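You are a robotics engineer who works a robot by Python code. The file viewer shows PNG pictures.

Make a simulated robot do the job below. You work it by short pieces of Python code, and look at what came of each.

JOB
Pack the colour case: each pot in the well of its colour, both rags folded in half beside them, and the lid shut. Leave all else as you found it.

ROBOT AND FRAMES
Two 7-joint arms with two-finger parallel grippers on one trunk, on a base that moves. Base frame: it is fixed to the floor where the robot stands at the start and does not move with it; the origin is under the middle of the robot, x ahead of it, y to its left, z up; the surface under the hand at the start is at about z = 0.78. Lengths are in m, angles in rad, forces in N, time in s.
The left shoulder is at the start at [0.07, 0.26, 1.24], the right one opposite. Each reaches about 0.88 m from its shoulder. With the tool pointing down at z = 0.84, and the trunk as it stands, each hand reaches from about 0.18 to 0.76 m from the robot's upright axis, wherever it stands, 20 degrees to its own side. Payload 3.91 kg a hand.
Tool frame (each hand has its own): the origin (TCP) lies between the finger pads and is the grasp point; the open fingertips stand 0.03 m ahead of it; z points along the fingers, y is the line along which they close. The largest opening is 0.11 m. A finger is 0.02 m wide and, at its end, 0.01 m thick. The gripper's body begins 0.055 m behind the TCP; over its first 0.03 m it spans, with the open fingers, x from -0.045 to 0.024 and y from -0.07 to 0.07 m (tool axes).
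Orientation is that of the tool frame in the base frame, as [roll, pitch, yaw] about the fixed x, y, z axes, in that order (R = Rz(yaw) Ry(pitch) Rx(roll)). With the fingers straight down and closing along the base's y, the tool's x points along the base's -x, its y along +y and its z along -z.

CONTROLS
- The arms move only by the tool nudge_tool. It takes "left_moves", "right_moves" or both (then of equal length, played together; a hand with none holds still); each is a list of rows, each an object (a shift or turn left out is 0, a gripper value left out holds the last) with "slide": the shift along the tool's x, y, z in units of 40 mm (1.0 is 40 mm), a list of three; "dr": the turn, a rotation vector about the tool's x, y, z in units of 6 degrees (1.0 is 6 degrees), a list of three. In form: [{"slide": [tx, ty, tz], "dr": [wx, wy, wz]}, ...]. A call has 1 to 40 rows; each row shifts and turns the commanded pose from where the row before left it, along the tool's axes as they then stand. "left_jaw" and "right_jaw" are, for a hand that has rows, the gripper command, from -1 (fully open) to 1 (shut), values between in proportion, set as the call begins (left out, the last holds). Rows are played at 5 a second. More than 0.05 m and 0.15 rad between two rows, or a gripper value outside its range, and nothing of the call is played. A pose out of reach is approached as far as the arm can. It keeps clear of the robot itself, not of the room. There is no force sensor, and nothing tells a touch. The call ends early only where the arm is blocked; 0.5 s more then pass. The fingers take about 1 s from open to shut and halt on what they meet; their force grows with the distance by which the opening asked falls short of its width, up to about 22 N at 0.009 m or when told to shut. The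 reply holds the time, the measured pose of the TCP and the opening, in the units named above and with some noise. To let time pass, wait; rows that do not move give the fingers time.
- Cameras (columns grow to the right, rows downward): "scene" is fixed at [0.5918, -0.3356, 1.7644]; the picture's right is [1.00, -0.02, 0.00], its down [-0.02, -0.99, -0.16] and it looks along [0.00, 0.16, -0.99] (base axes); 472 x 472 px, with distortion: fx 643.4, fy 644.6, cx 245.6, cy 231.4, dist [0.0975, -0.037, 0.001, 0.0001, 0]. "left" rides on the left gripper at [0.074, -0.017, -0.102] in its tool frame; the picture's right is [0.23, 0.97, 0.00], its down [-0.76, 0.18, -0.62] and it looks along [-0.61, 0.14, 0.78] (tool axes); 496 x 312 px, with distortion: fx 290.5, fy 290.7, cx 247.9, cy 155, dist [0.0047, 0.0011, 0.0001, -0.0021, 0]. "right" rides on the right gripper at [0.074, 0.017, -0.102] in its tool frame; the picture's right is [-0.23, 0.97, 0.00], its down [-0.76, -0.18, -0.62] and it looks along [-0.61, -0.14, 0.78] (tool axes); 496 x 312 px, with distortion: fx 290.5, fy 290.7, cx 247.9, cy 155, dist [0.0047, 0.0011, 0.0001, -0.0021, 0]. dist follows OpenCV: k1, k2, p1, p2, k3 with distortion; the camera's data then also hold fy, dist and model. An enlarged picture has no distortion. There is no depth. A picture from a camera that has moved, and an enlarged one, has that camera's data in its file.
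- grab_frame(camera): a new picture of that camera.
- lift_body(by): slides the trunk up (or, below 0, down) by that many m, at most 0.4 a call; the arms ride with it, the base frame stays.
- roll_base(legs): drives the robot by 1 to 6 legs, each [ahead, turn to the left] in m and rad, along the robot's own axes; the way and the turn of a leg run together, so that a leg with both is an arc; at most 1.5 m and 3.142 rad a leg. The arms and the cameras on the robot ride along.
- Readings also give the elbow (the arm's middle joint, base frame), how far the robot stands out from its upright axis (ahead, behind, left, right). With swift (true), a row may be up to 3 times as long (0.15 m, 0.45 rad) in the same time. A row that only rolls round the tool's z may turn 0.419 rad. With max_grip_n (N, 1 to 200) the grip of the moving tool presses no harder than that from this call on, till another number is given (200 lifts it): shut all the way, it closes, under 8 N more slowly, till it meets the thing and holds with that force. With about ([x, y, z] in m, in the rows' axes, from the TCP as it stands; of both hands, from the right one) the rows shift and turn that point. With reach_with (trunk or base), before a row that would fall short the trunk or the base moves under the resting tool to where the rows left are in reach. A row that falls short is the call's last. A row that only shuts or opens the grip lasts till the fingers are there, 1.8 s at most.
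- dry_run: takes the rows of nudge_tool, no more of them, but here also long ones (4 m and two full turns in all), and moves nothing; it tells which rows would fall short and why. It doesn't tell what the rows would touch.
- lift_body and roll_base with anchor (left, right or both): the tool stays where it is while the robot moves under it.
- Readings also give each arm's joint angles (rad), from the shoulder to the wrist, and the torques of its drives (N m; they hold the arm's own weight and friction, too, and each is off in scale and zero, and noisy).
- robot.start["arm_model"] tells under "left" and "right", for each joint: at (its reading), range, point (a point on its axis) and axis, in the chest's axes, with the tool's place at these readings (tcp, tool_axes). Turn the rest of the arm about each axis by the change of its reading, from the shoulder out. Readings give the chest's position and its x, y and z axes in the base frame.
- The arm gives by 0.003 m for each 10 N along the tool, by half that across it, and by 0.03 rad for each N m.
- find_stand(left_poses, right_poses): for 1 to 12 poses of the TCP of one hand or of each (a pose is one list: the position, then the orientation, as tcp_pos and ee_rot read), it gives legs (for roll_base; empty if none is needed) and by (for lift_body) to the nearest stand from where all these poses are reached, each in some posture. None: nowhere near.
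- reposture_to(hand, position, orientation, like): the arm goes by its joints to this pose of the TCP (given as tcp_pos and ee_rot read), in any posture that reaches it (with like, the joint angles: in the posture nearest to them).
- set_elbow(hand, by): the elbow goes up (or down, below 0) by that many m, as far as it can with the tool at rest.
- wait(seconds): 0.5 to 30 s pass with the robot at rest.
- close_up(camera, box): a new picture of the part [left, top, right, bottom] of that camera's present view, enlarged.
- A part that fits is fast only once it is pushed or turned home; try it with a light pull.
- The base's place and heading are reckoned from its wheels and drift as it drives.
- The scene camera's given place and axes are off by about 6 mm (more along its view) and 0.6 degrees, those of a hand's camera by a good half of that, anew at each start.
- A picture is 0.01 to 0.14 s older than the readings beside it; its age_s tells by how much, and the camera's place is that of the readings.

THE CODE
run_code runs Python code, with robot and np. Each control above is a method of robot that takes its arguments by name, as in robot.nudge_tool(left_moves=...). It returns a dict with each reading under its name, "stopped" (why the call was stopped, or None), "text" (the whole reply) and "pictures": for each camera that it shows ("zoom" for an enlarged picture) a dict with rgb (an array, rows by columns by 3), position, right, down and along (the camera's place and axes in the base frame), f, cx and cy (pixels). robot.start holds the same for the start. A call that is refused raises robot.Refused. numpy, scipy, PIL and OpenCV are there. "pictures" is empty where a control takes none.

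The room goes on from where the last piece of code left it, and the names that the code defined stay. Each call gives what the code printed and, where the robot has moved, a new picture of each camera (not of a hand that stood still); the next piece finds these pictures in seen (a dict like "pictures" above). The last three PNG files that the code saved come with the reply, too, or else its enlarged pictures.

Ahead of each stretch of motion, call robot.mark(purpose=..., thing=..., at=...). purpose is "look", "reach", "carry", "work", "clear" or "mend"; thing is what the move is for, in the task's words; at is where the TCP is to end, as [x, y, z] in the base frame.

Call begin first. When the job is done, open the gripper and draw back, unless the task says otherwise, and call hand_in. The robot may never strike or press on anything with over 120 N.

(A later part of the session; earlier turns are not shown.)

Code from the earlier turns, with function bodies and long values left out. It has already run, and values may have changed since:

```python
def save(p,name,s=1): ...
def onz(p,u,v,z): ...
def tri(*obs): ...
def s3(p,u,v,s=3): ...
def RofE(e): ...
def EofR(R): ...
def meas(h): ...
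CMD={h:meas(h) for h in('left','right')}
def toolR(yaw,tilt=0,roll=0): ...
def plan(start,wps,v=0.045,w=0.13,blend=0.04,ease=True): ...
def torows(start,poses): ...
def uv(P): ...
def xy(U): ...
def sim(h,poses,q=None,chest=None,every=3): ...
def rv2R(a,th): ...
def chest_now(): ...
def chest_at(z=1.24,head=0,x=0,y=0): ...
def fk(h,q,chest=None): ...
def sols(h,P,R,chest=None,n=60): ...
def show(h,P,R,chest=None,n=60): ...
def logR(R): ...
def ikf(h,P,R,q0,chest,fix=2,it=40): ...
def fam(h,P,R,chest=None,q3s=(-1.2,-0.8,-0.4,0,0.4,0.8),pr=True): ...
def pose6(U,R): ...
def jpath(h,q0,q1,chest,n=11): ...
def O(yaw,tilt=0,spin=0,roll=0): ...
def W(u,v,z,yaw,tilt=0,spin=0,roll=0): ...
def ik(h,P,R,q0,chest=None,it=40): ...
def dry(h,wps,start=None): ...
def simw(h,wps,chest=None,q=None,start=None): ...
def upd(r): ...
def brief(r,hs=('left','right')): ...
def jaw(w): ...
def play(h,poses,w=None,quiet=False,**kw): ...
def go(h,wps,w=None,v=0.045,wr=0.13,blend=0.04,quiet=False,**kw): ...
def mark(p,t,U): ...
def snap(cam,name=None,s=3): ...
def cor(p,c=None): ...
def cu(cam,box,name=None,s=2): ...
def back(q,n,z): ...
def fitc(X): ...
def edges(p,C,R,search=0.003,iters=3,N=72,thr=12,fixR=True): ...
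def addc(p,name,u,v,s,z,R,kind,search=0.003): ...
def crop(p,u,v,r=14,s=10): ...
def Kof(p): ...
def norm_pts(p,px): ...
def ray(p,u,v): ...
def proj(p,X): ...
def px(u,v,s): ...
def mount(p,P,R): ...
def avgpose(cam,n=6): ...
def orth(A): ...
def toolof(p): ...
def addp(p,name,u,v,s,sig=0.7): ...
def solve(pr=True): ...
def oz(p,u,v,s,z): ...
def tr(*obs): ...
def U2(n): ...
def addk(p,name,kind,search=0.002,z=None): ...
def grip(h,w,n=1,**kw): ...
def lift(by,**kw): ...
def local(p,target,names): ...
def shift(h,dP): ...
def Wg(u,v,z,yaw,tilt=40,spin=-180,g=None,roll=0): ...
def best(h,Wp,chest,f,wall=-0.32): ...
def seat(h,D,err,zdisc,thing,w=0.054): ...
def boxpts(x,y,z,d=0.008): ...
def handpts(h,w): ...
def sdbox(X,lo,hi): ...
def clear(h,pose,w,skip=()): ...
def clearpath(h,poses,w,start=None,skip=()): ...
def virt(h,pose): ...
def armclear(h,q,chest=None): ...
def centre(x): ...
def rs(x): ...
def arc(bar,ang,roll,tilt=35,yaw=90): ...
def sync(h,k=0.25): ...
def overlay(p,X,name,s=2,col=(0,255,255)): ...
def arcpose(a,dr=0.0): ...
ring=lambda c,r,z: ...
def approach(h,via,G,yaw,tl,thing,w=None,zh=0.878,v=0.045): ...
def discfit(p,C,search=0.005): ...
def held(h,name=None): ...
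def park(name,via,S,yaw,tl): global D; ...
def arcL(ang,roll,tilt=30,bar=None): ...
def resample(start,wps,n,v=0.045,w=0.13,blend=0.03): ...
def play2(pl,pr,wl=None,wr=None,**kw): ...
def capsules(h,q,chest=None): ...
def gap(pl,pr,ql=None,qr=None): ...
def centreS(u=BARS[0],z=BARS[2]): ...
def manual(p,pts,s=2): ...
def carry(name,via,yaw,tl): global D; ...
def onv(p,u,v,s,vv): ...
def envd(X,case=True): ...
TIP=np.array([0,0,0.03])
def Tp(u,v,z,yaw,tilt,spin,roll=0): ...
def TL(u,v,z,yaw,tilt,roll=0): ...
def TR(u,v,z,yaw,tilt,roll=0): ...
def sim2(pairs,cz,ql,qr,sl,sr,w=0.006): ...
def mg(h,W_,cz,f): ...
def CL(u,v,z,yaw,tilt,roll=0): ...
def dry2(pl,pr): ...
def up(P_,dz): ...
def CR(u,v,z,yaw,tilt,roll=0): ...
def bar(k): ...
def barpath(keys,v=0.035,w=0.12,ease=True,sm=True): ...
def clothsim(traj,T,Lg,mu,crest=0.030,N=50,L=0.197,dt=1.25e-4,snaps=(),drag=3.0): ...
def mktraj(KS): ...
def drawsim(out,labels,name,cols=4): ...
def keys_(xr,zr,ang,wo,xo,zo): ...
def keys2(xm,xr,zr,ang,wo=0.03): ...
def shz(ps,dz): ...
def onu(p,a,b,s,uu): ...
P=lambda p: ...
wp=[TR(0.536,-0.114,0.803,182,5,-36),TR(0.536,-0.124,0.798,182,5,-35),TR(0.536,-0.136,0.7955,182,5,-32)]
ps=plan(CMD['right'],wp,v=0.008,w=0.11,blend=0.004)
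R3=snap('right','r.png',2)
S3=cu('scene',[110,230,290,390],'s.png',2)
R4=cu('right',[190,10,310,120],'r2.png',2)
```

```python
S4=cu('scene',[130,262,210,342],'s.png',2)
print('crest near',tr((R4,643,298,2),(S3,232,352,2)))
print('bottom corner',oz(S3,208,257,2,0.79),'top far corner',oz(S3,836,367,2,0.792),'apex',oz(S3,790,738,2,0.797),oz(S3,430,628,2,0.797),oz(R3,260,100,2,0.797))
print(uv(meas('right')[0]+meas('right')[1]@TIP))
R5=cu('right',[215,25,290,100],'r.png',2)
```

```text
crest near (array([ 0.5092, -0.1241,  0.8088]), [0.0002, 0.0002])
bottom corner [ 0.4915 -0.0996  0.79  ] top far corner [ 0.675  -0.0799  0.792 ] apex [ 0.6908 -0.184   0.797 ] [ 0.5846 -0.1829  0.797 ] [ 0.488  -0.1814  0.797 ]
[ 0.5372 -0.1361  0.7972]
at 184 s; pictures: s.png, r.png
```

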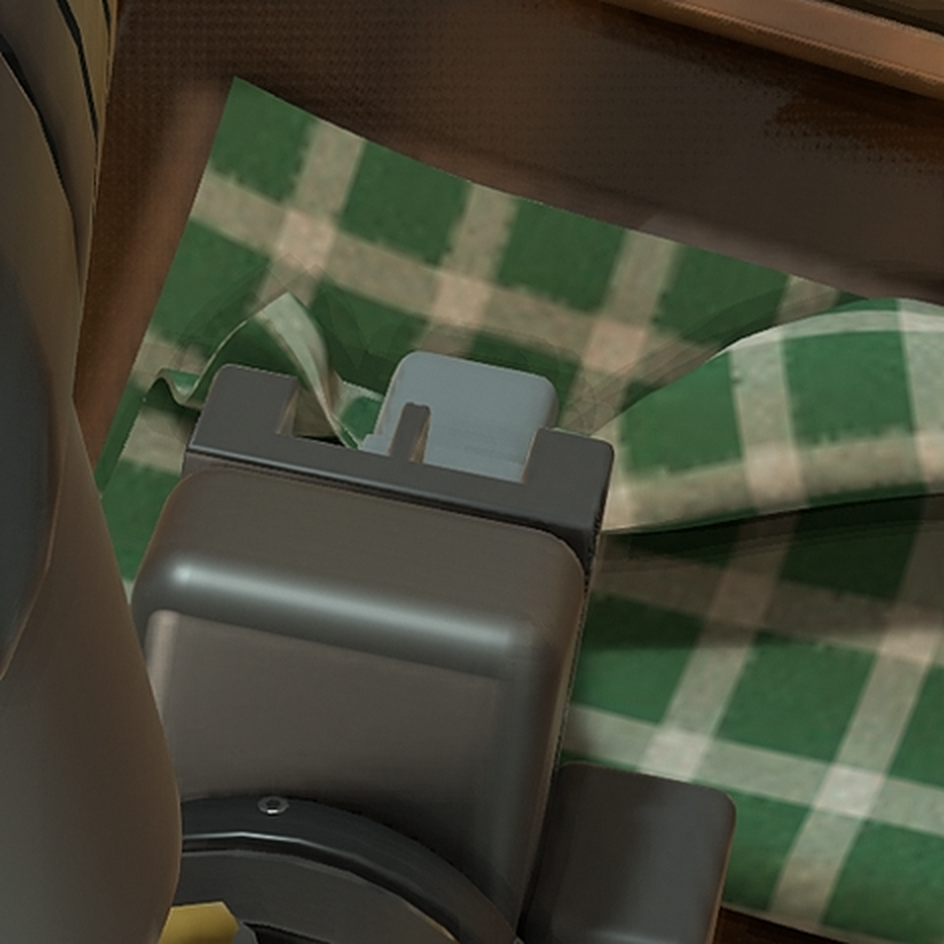

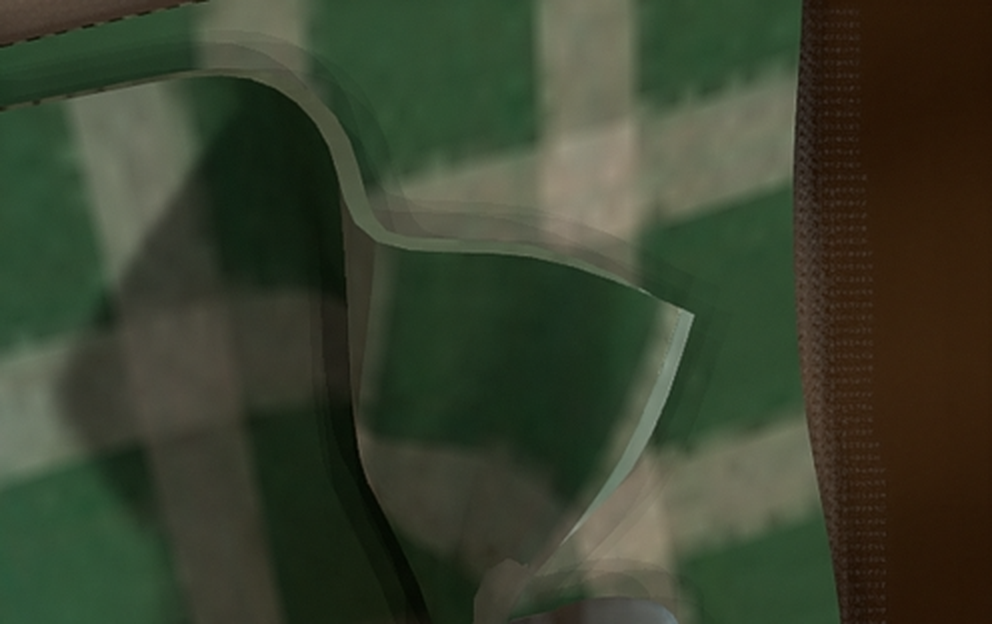

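```python
sync('right')
grip('right',0.012)
wp=[TR(0.538,-0.146,0.813,182,5,-32),TR(0.522,-0.138,0.826,180,6,-12)]
ps=plan(CMD['right'],wp,v=0.014,w=0.12,blend=0.006); print(len(ps),dry('right',ps),clearpath('right',ps,0.034))
play('right',ps[:2],quiet=True); play('right',ps[2:],w=0.034)
R3=snap('right','r.png',2); R4=cu('right',[170,0,330,130],'r2.png',2)
```

```text
stopped: None t 184.4 chest [0.0003, 0.0009, 1.2598]
right uv [ 0.5402 -0.1513  0.823 ] dP(mm) [ 1.1 -0.   0.6] dR(deg) [-0.11 -0.33  0.18] w 0.0116 
   q [1.501, -0.002, 2.344, 1.587, 1.363, -0.122, -2.969] elbow [ 0.51  -0.135  1.214] tq [21.73, 0.45, -3.65, -1.52, 0.7, -0.04, 0.05]
6 every row is in reach {'lid': (115, 'body', 0), 'back': (214, 'wrist', 1), 'right': (75, 'wrist', 1), 'table': (0, 'tip', 0), 'case': (16, 'finger', 0), 'pots': (59, 'tip', 0), 'shelf': (122, 'wrist', 1)}
stopped: None t 186.7 chest [0.0003, -0.0002, 1.2674]
right uv [ 0.5247 -0.1449  0.8532] dP(mm) [-0.5 -0.7 -2. ] dR(deg) [ 0.12  0.04 -0.01] w 0.0337 
   q [1.588, -0.295, 2.229, 1.796, 1.164, -0.106, -2.759] elbow [ 0.472 -0.032  1.255] tq [23.71, -0.97, -5.08, -1.05, 0.44, 0.03, 0.03]
at 187 s; pictures: scene, right, r.png, r2.png
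```

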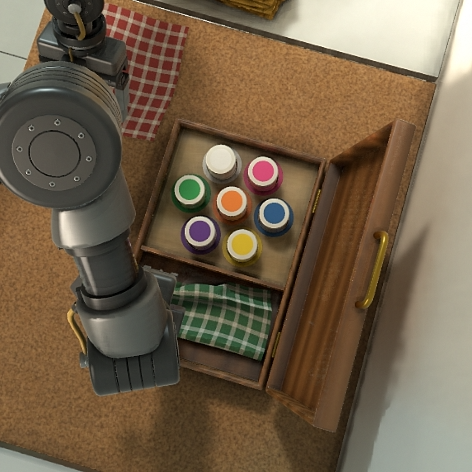

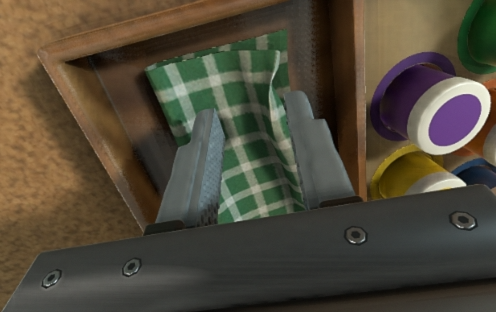

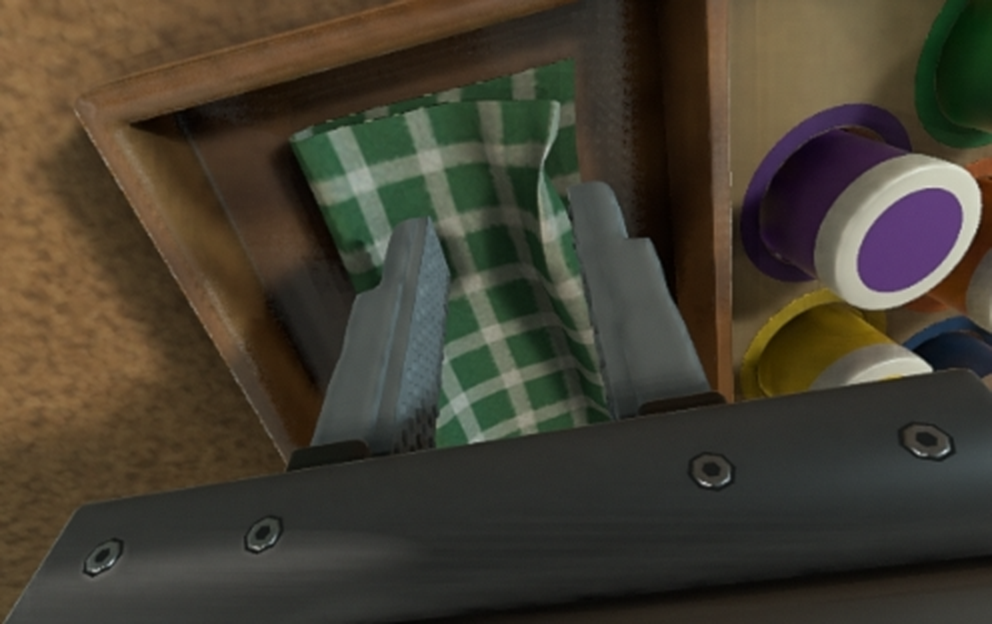

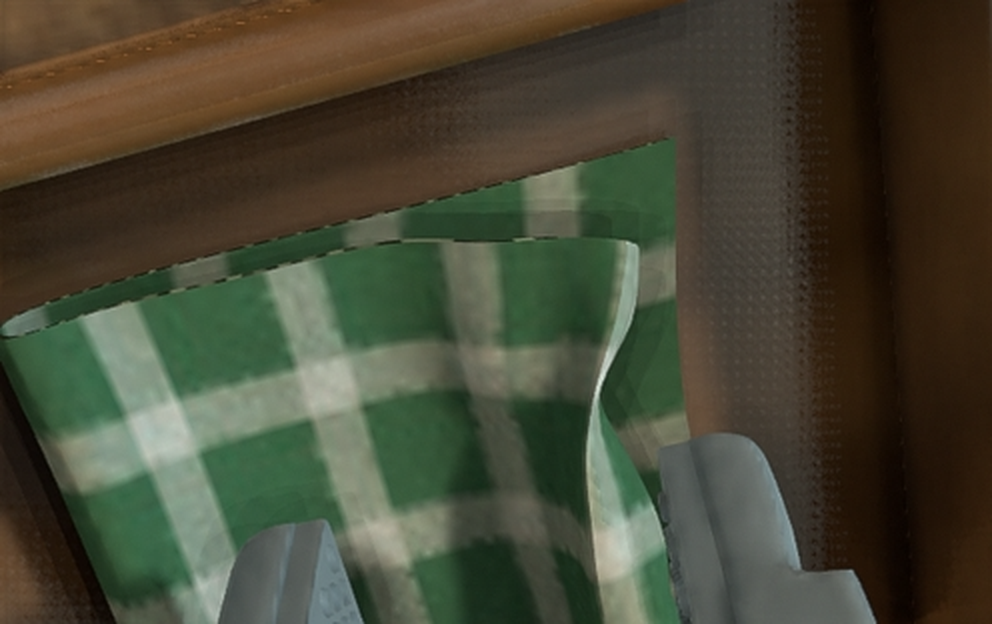

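```python
print(uv(cor(R4)['position']))
for nm,(a,b) in dict(crest0=(632,243),crest1=(603,372),crest2=(605,565),s3_0=(470,240),s3_1=(478,368),s4_0=(292,262),s4_1=(328,372),s4_2=(378,540)).items():
    print(nm,[tuple(np.round(oz(R4,a,b,2,z)[:2],4).tolist()) for z in(0.792,0.80,0.81)])
print('corner',oz(R4,676,137,2,0.79))
S4=cu('scene',[160,262,290,372],'s.png',2)
R5=cu('right',[240,35,310,125],'r.png',2)
```

```text
[ 0.4578 -0.1524  0.965 ]
crest0 [(0.501, -0.1098), (0.499, -0.1118), (0.4965, -0.1143)]
crest1 [(0.5156, -0.1164), (0.513, -0.1181), (0.5096, -0.1202)]
crest2 [(0.542, -0.1212), (0.5381, -0.1226), (0.5333, -0.1244)]
s3_0 [(0.4953, -0.1293), (0.4936, -0.1304), (0.4914, -0.1317)]
s3_1 [(0.5106, -0.132), (0.5081, -0.1329), (0.5051, -0.1341)]
s4_0 [(0.4921, -0.1506), (0.4905, -0.1507), (0.4885, -0.1508)]
s4_1 [(0.5058, -0.1503), (0.5036, -0.1504), (0.5008, -0.1505)]
s4_2 [(0.5289, -0.1503), (0.5256, -0.1504), (0.5215, -0.1505)]
corner [ 0.4909 -0.1018  0.79  ]
at 187 s; pictures: s.png, r.png
```

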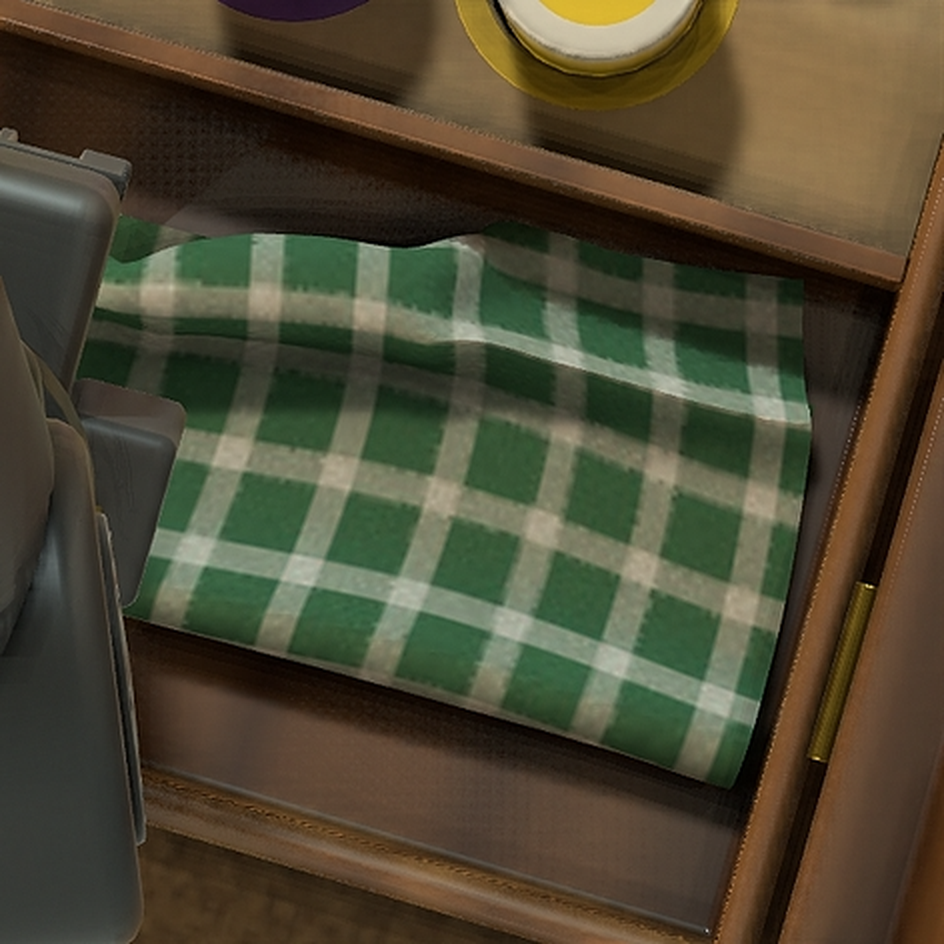

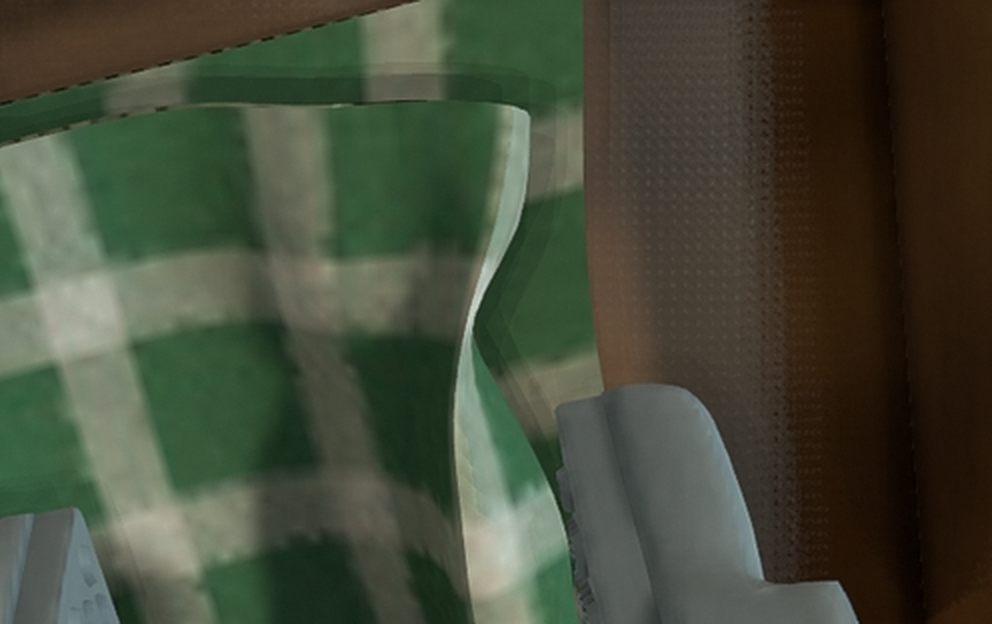

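```python
sync('right')
for tl,rl in((6,-6),(8,-8),(10,-8),(10,-12)):
    wp=[TR(0.510,-0.121,0.812,180,tl,rl),TR(0.508,-0.121,0.7975,180,tl,rl),TR(0.508,-0.130,0.7975,180,tl,rl)]
    ps=plan(CMD['right'],wp,v=0.010,blend=0.003); t_=dry('right',ps); print(tl,rl,len(ps),t_[:120],clearpath('right',ps,0.034)['case'])
    if t_.startswith('every'): break
mark('mend','green rag',[0.51,-0.133,0.827])
play('right',ps,w=0.030)
print(uv(meas('right')[0]+meas('right')[1]@TIP))
R4=cu('right',[170,20,330,170],'r2.png',2)
```

```text
6 -6 6 every row is in reach (14, 'tip', 3)
stopped: None t 188.3 chest [0.0005, 0.0, 1.2672]
right uv [ 0.5105 -0.1334  0.8278] dP(mm) [-0.6 -0.2  0.6] dR(deg) [0.02 0.16 0.05] w 0.0296 
   q [1.532, -0.394, 2.225, 1.787, 1.068, -0.127, -2.641] elbow [ 0.447 -0.003  1.235] tq [23.1, -0.43, -5.09, -0.53, 0.38, -0.03, 0.03]
[ 0.5073 -0.1302  0.7981]
at 188 s; pictures: scene, right, r2.png
```

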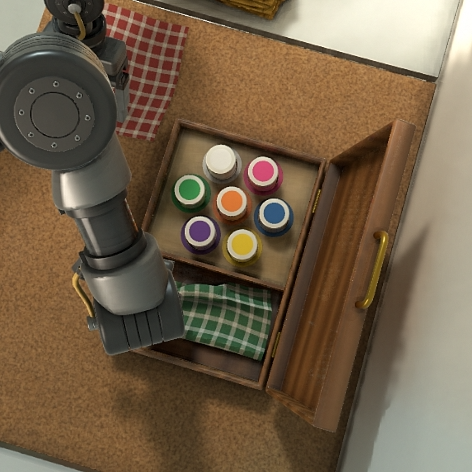

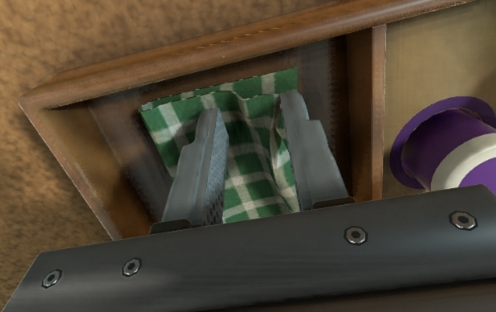

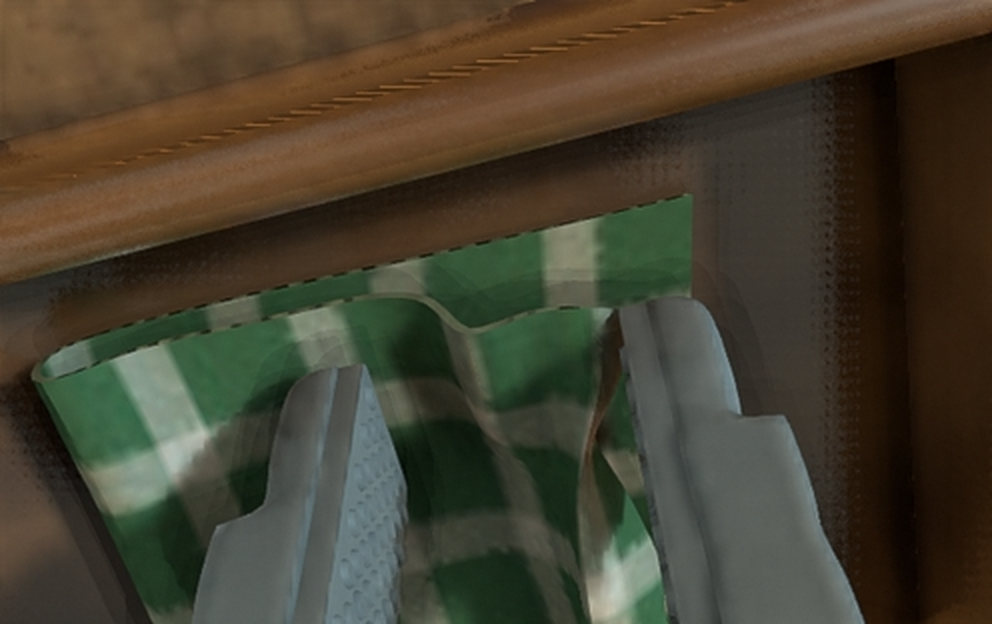

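```python
R5=cu('right',[215,70,305,150],'r.png',3)
```

```text
at 188 s; pictures: r.png
```

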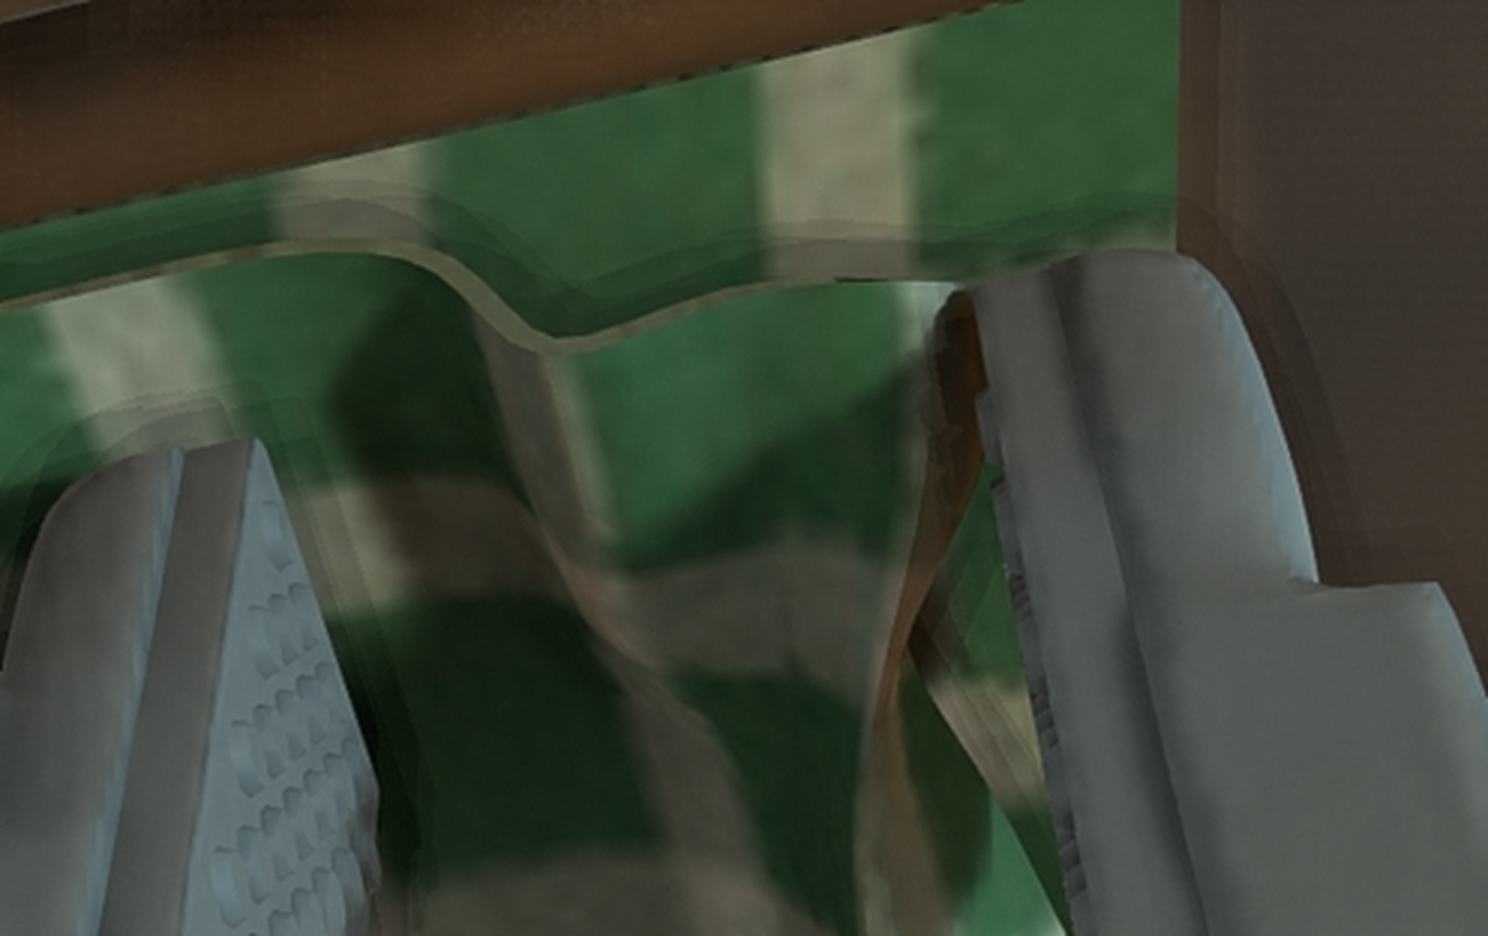

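```python
ps=plan(CMD['right'],[TR(0.508,-0.1365,0.8055,180,6,-6)],v=0.005); print(len(ps),dry('right',ps))
play('right',ps)
R5=cu('right',[195,50,315,160],'r.png',3)
```

```text
4 every row is in reach
stopped: None t 189.5 chest [-0.0003, -0.001, 1.2695]
right uv [ 0.5122 -0.1404  0.8366] dP(mm) [ 1.1 -0.8  1.4] dR(deg) [ 0.19  0.22 -0.09] w 0.0296 
   q [1.55, -0.382, 2.231, 1.806, 1.068, -0.119, -2.667] elbow [ 0.454 -0.006  1.243] tq [23.64, -0.12, -4.97, -0.86, 0.42, 0.09, 0.0]
at 190 s; pictures: scene, right, r.png
```

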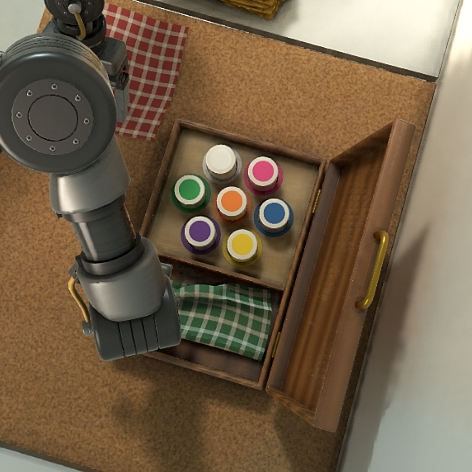

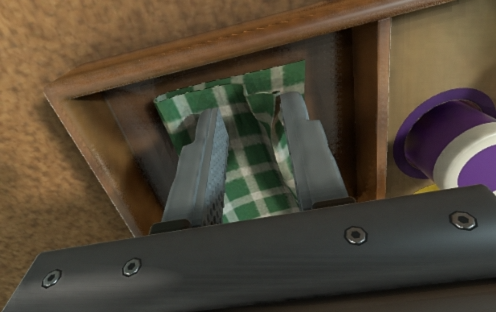

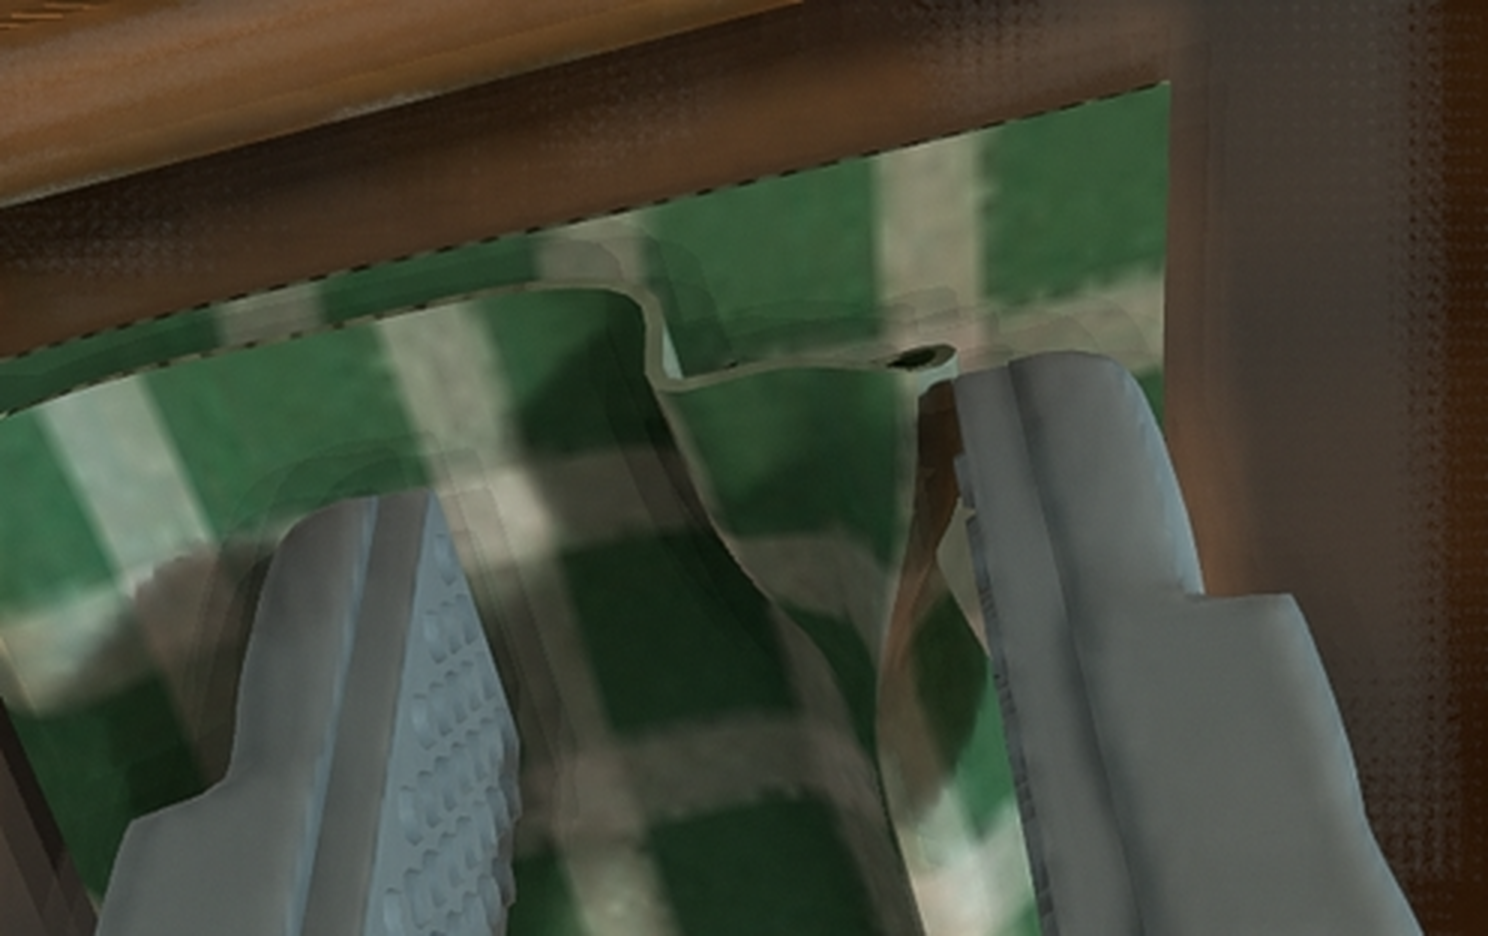

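```python
wp=[TR(0.512,-0.121,0.808,180,6,-6),TR(0.536,-0.121,0.808,180,6,-6),TR(0.537,-0.122,0.7945,180,6,-6)]
ps=plan(CMD['right'],wp,v=0.011,blend=0.005); print(len(ps),dry('right',ps))
play('right',ps)
R4=cu('right',[170,0,330,150],'r2.png',2)
grip('right',0.010)
R5=cu('right',[170,0,330,150],'r.png',2)
```

```text
6 every row is in reach
stopped: None t 191.1 chest [-0.0001, -0.0012, 1.2695]
right uv [ 0.5407 -0.1265  0.8239] dP(mm) [ 0.5 -1.4 -0.3] dR(deg) [0.3  0.22 0.02] w 0.0296 
   q [1.529, -0.367, 2.229, 1.656, 1.054, -0.063, -2.555] elbow [ 0.454 -0.014  1.239] tq [24.41, -0.75, -4.91, -0.77, 0.24, -0.06, -0.02]
stopped: None t 191.8 chest [-0.0002, -0.0012, 1.2695]
right uv [ 0.5404 -0.1266  0.8238] dP(mm) [ 0.2 -1.4 -0.4] dR(deg) [-0.1   0.05 -0.06] w 0.0098 
   q [1.529, -0.37, 2.227, 1.658, 1.051, -0.065, -2.553] elbow [ 0.456 -0.011  1.235] tq [24.3, -0.53, -4.63, -1.21, 0.34, -0.01, -0.03]
at 192 s; pictures: scene, right, r2.png, r.png
```

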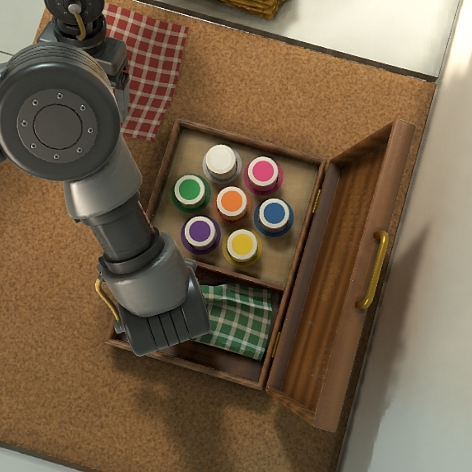

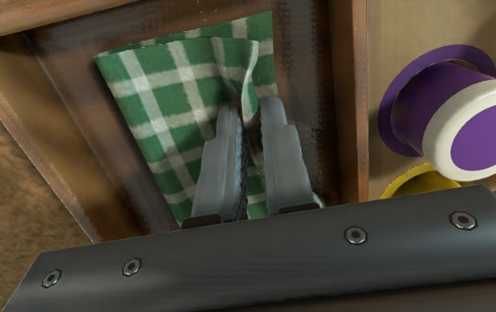

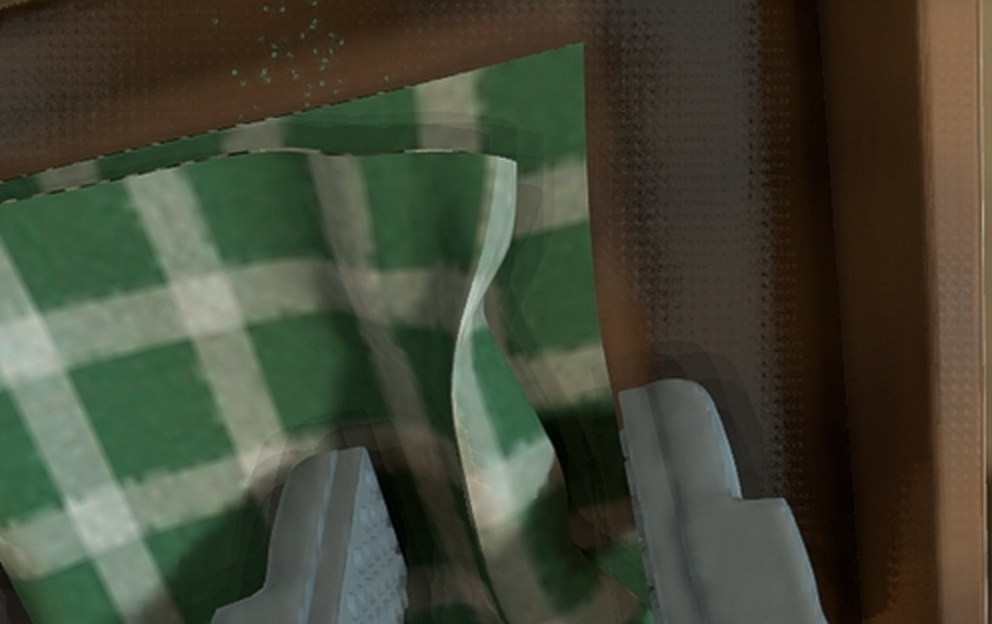

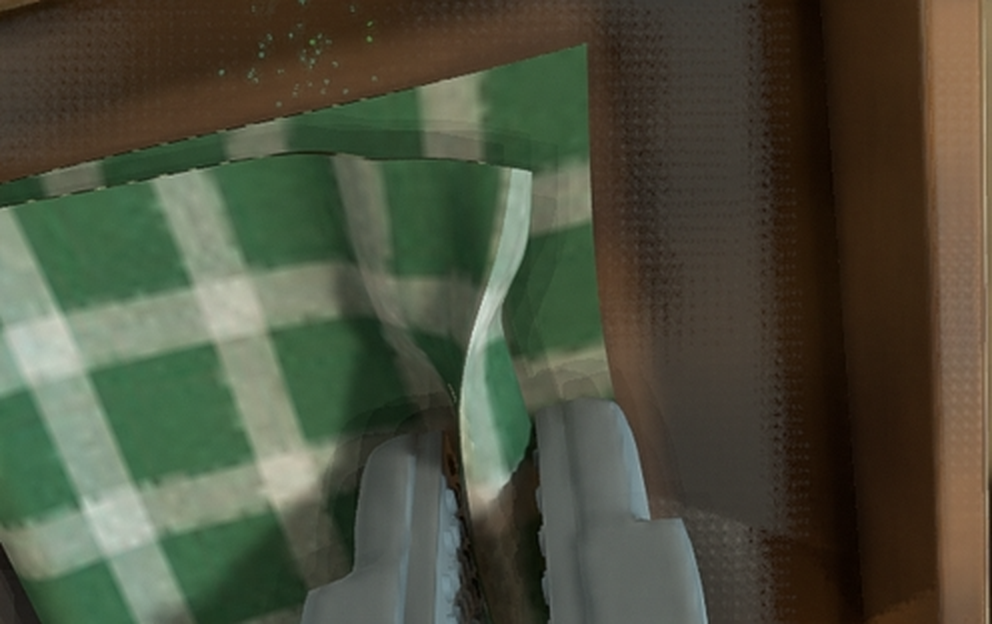

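```python
wp=[TR(0.506,-0.125,0.7955,180,6,-8)]
ps=plan(CMD['right'],wp,v=0.007); print(len(ps),dry('right',ps))
play('right',ps)
R4=cu('right',[170,30,330,180],'r.png',3)
```

```text
6 every row is in reach
stopped: None t 193.3 chest [-0.0003, -0.001, 1.2695]
right uv [ 0.5093 -0.1295  0.8252] dP(mm) [ 0.2 -0.4  0.2] dR(deg) [-0.16  0.19 -0.09] w 0.0097 
   q [1.524, -0.387, 2.231, 1.78, 1.086, -0.148, -2.649] elbow [ 0.453 -0.004  1.23 ] tq [22.59, -1.18, -4.71, -0.62, 0.36, -0.09, 0.0]
at 193 s; pictures: scene, right, r.png
```

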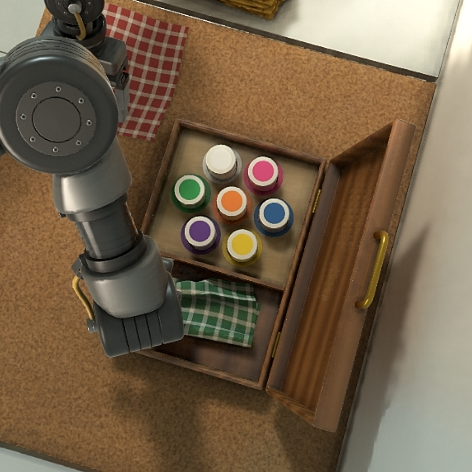

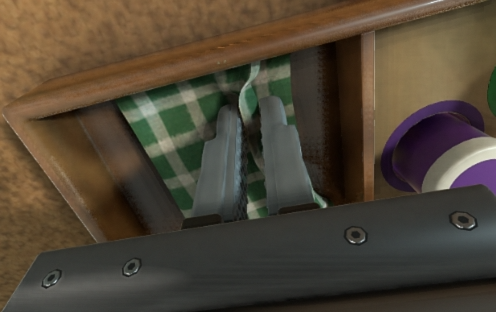

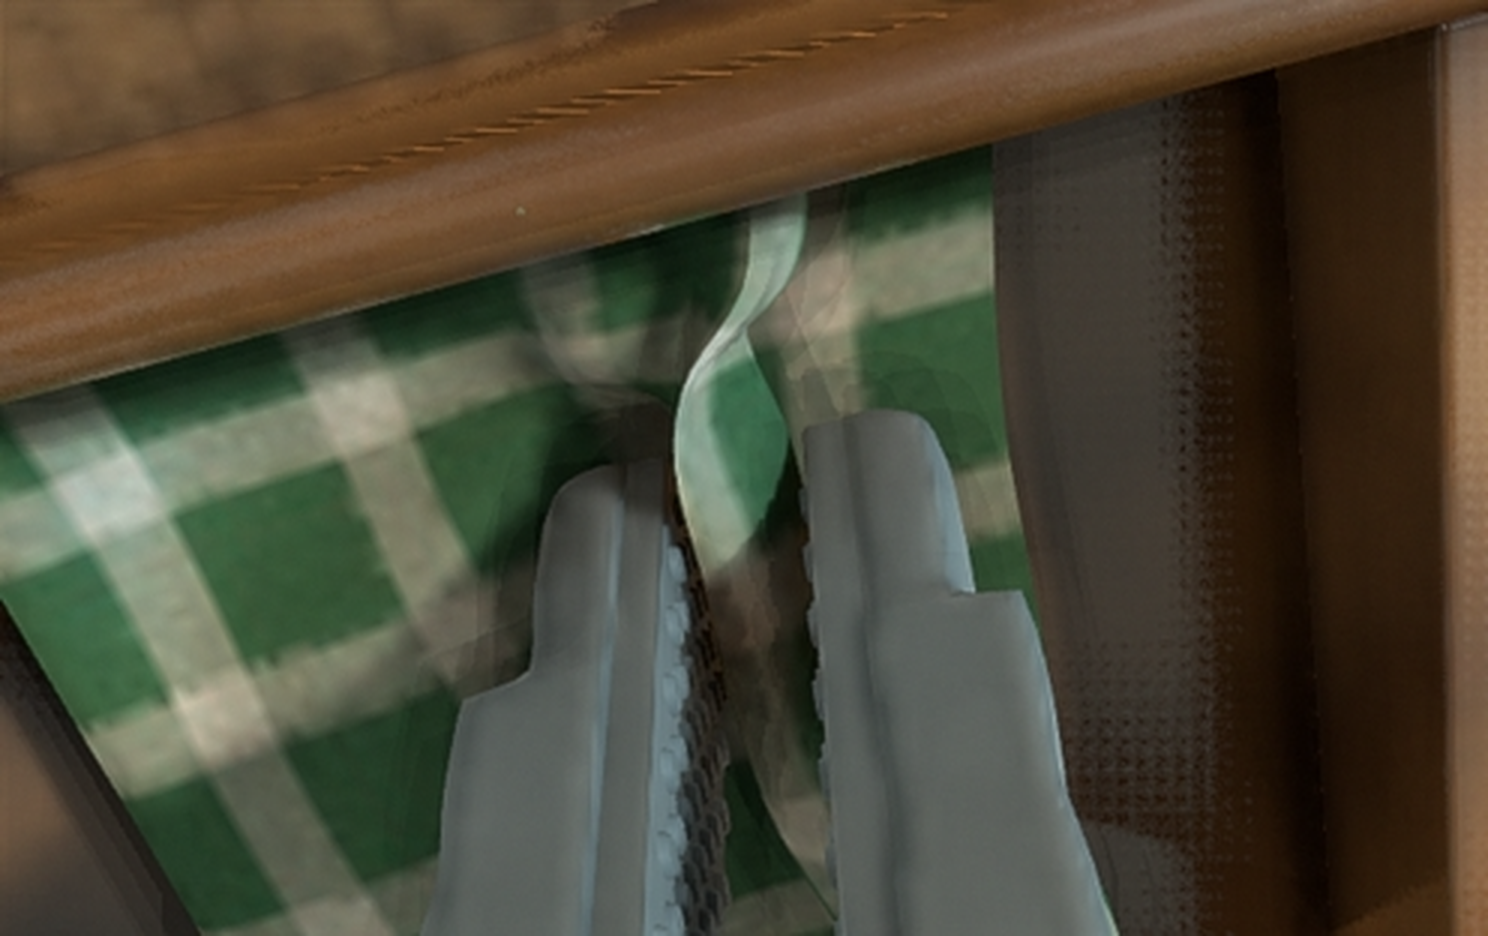

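```python
grip('right',0.002)
wp=[TR(0.521,-0.128,0.7965,180,4,-8),TR(0.521,-0.150,0.826,180,2,-10),TR(0.521,-0.166,0.848,180,2,-12)]
ps=plan(CMD['right'],wp,v=0.011,blend=0.005); print(len(ps),dry('right',ps),clearpath('right',ps,0.003))
play('right',ps)
R3=snap('right','r.png',3); S3=cu('scene',[110,230,290,390],'s.png',2)
```

```text
stopped: None t 198.5 chest [-0.0003, -0.001, 1.2695]
right uv [ 0.5097 -0.1293  0.8249] dP(mm) [ 0.5 -0.2 -0.1] dR(deg) [-0.16  0.19 -0.09] w 0.0032 
   q [1.522, -0.386, 2.231, 1.778, 1.086, -0.147, -2.648] elbow [ 0.453 -0.004  1.23 ] tq [22.83, -0.62, -4.75, -0.69, 0.39, 0.02, 0.0]
9 every row is in reach {'lid': (141, 'body', 1), 'back': (240, 'wrist', 1), 'right': (123, 'wrist', 8), 'table': (10, 'tip', 0), 'case': (21, 'tip', 0), 'pots': (50, 'body', 0), 'shelf': (124, 'wrist', 8)}
stopped: None t 200.6 chest [-0.0004, -0.0011, 1.2695]
right uv [ 0.5222 -0.1737  0.8777] dP(mm) [ 0.2 -1.5  0.4] dR(deg) [-0.29  0.1   0.22] w 0.0032 
   q [1.609, -0.278, 2.162, 1.909, 1.216, -0.168, -2.882] elbow [ 0.476 -0.04   1.264] tq [22.89, -0.22, -4.82, -0.93, 0.5, 0.06, 0.01]
at 201 s; pictures: scene, right, r.png, s.png
```

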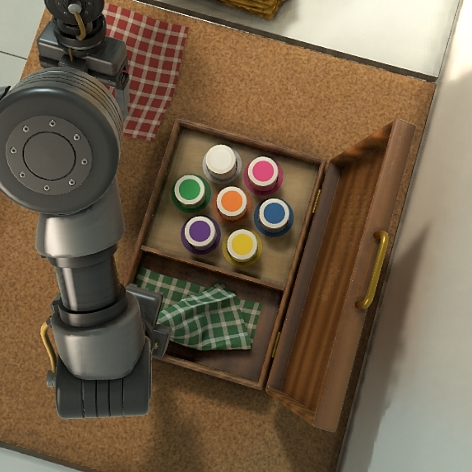

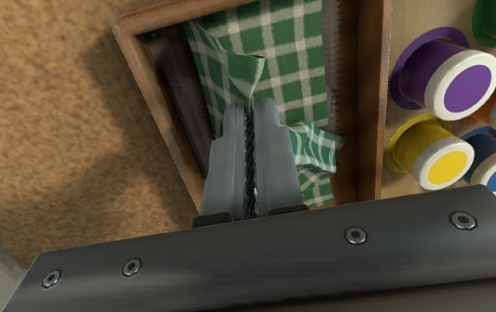

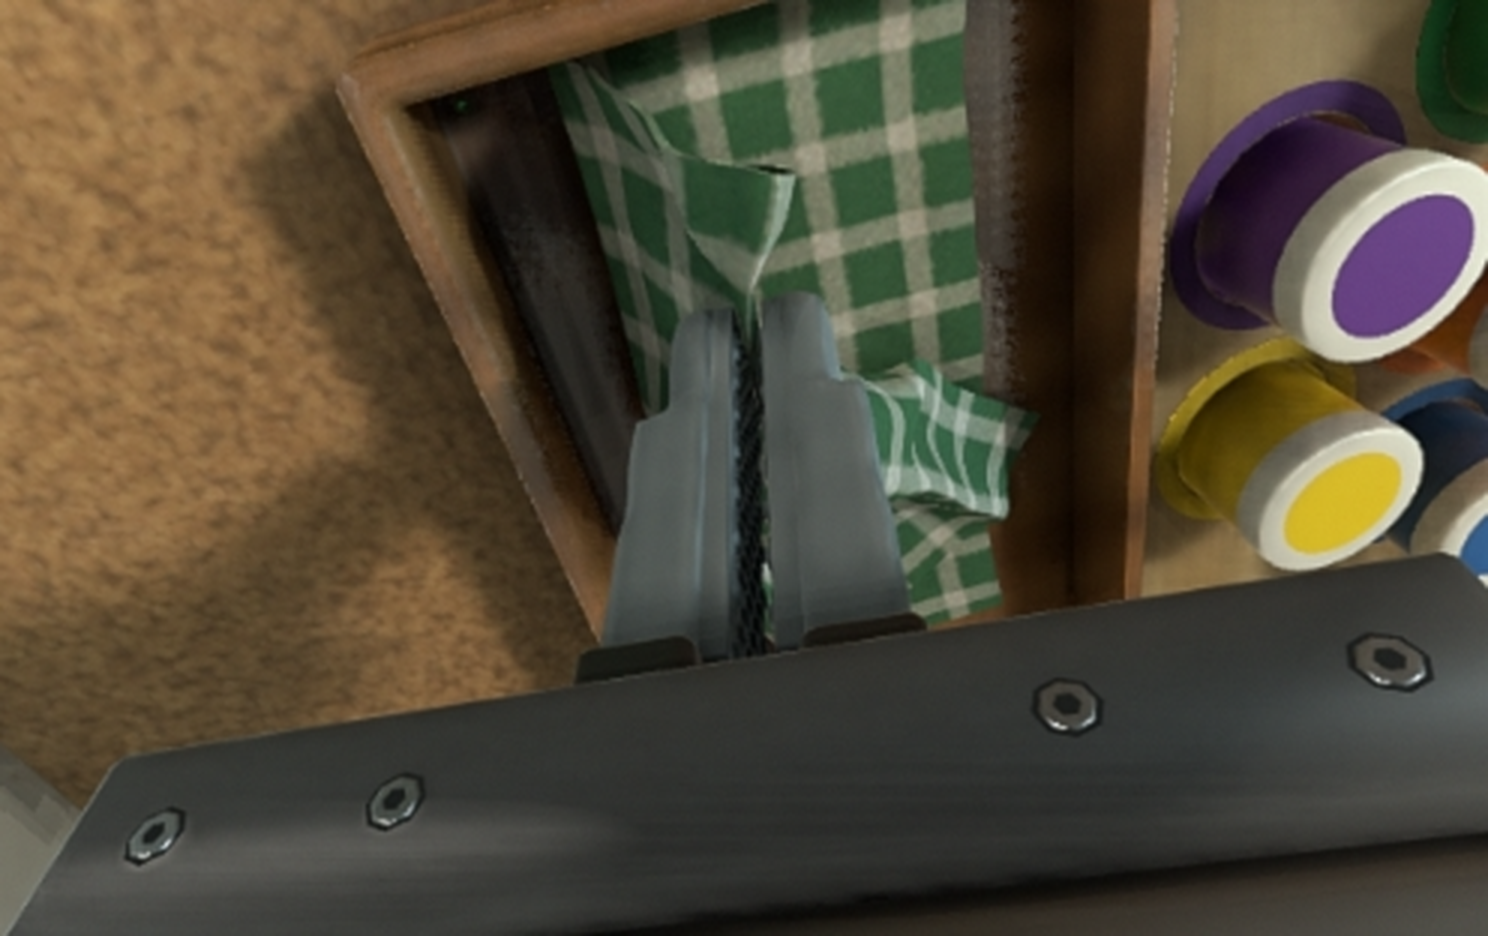

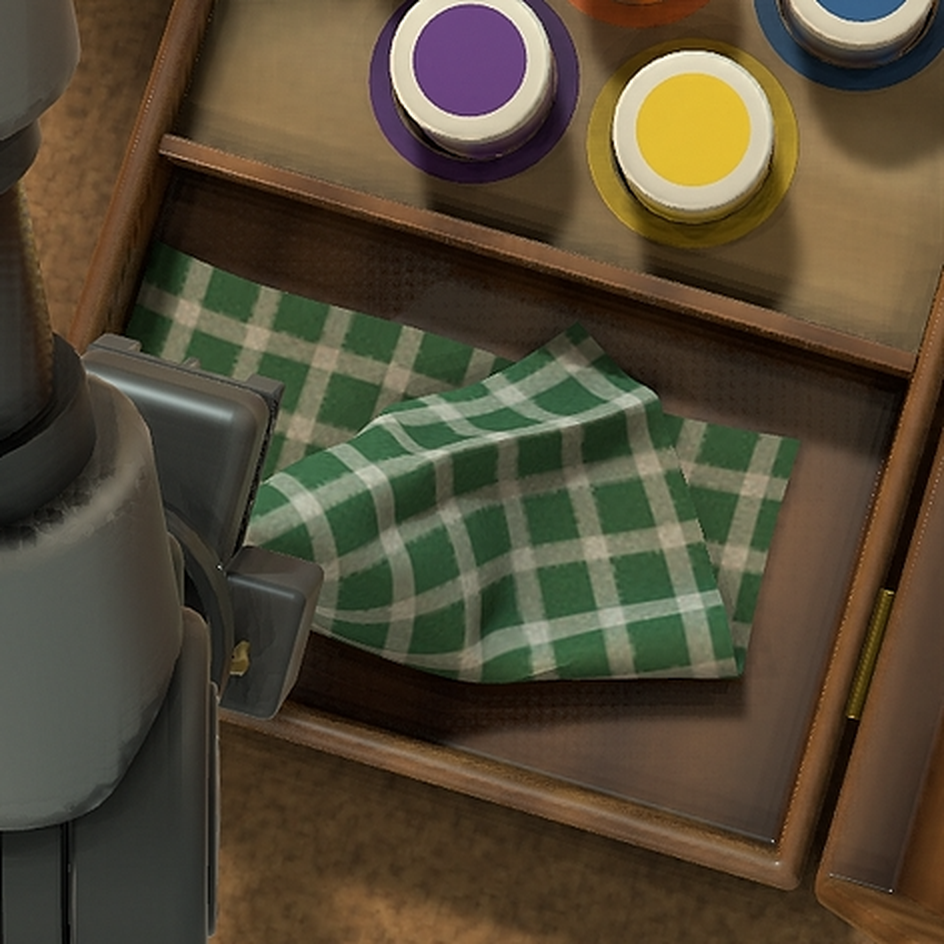

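```python
R5=cu('right',[200,25,290,105],'r.png',3)
print(uv(cor(R5)['position']),uv(meas('right')[0]+meas('right')[1]@TIP))
for uu in(0.490,0.495,0.500): print(uu,[tuple(np.round(onu(R3,a,b,3,uu)[1:],3).tolist()) for a,b in((792,175),(680,152),(630,105),(580,68))])
print('free',oz(S3,163,243,2,0.79),oz(S3,798,438,2,0.79),'far apex',oz(S3,743,672,2,0.795),'top corner',oz(S3,580,323,2,0.793),'near apex',oz(R3,552,70,3,0.797),oz(R3,645,415,3,0.797))
```

```text
[ 0.4475 -0.1804  0.9841] [ 0.5211 -0.1676  0.8483]
0.49 [(-0.157, 0.857), (-0.17, 0.829), (-0.175, 0.784), (-0.183, 0.724)]
0.495 [(-0.154, 0.842), (-0.169, 0.811), (-0.174, 0.76), (-0.184, 0.694)]
0.5 [(-0.151, 0.828), (-0.168, 0.792), (-0.174, 0.736), (-0.184, 0.663)]
free [ 0.4777 -0.0993  0.79  ] [ 0.67   -0.1023  0.79  ] far apex [ 0.6731 -0.1702  0.795 ] top corner [ 0.6007 -0.0882  0.793 ] near apex [ 0.4771 -0.1879  0.797 ] [ 0.5569 -0.1934  0.797 ]
at 201 s; pictures: r.png
```

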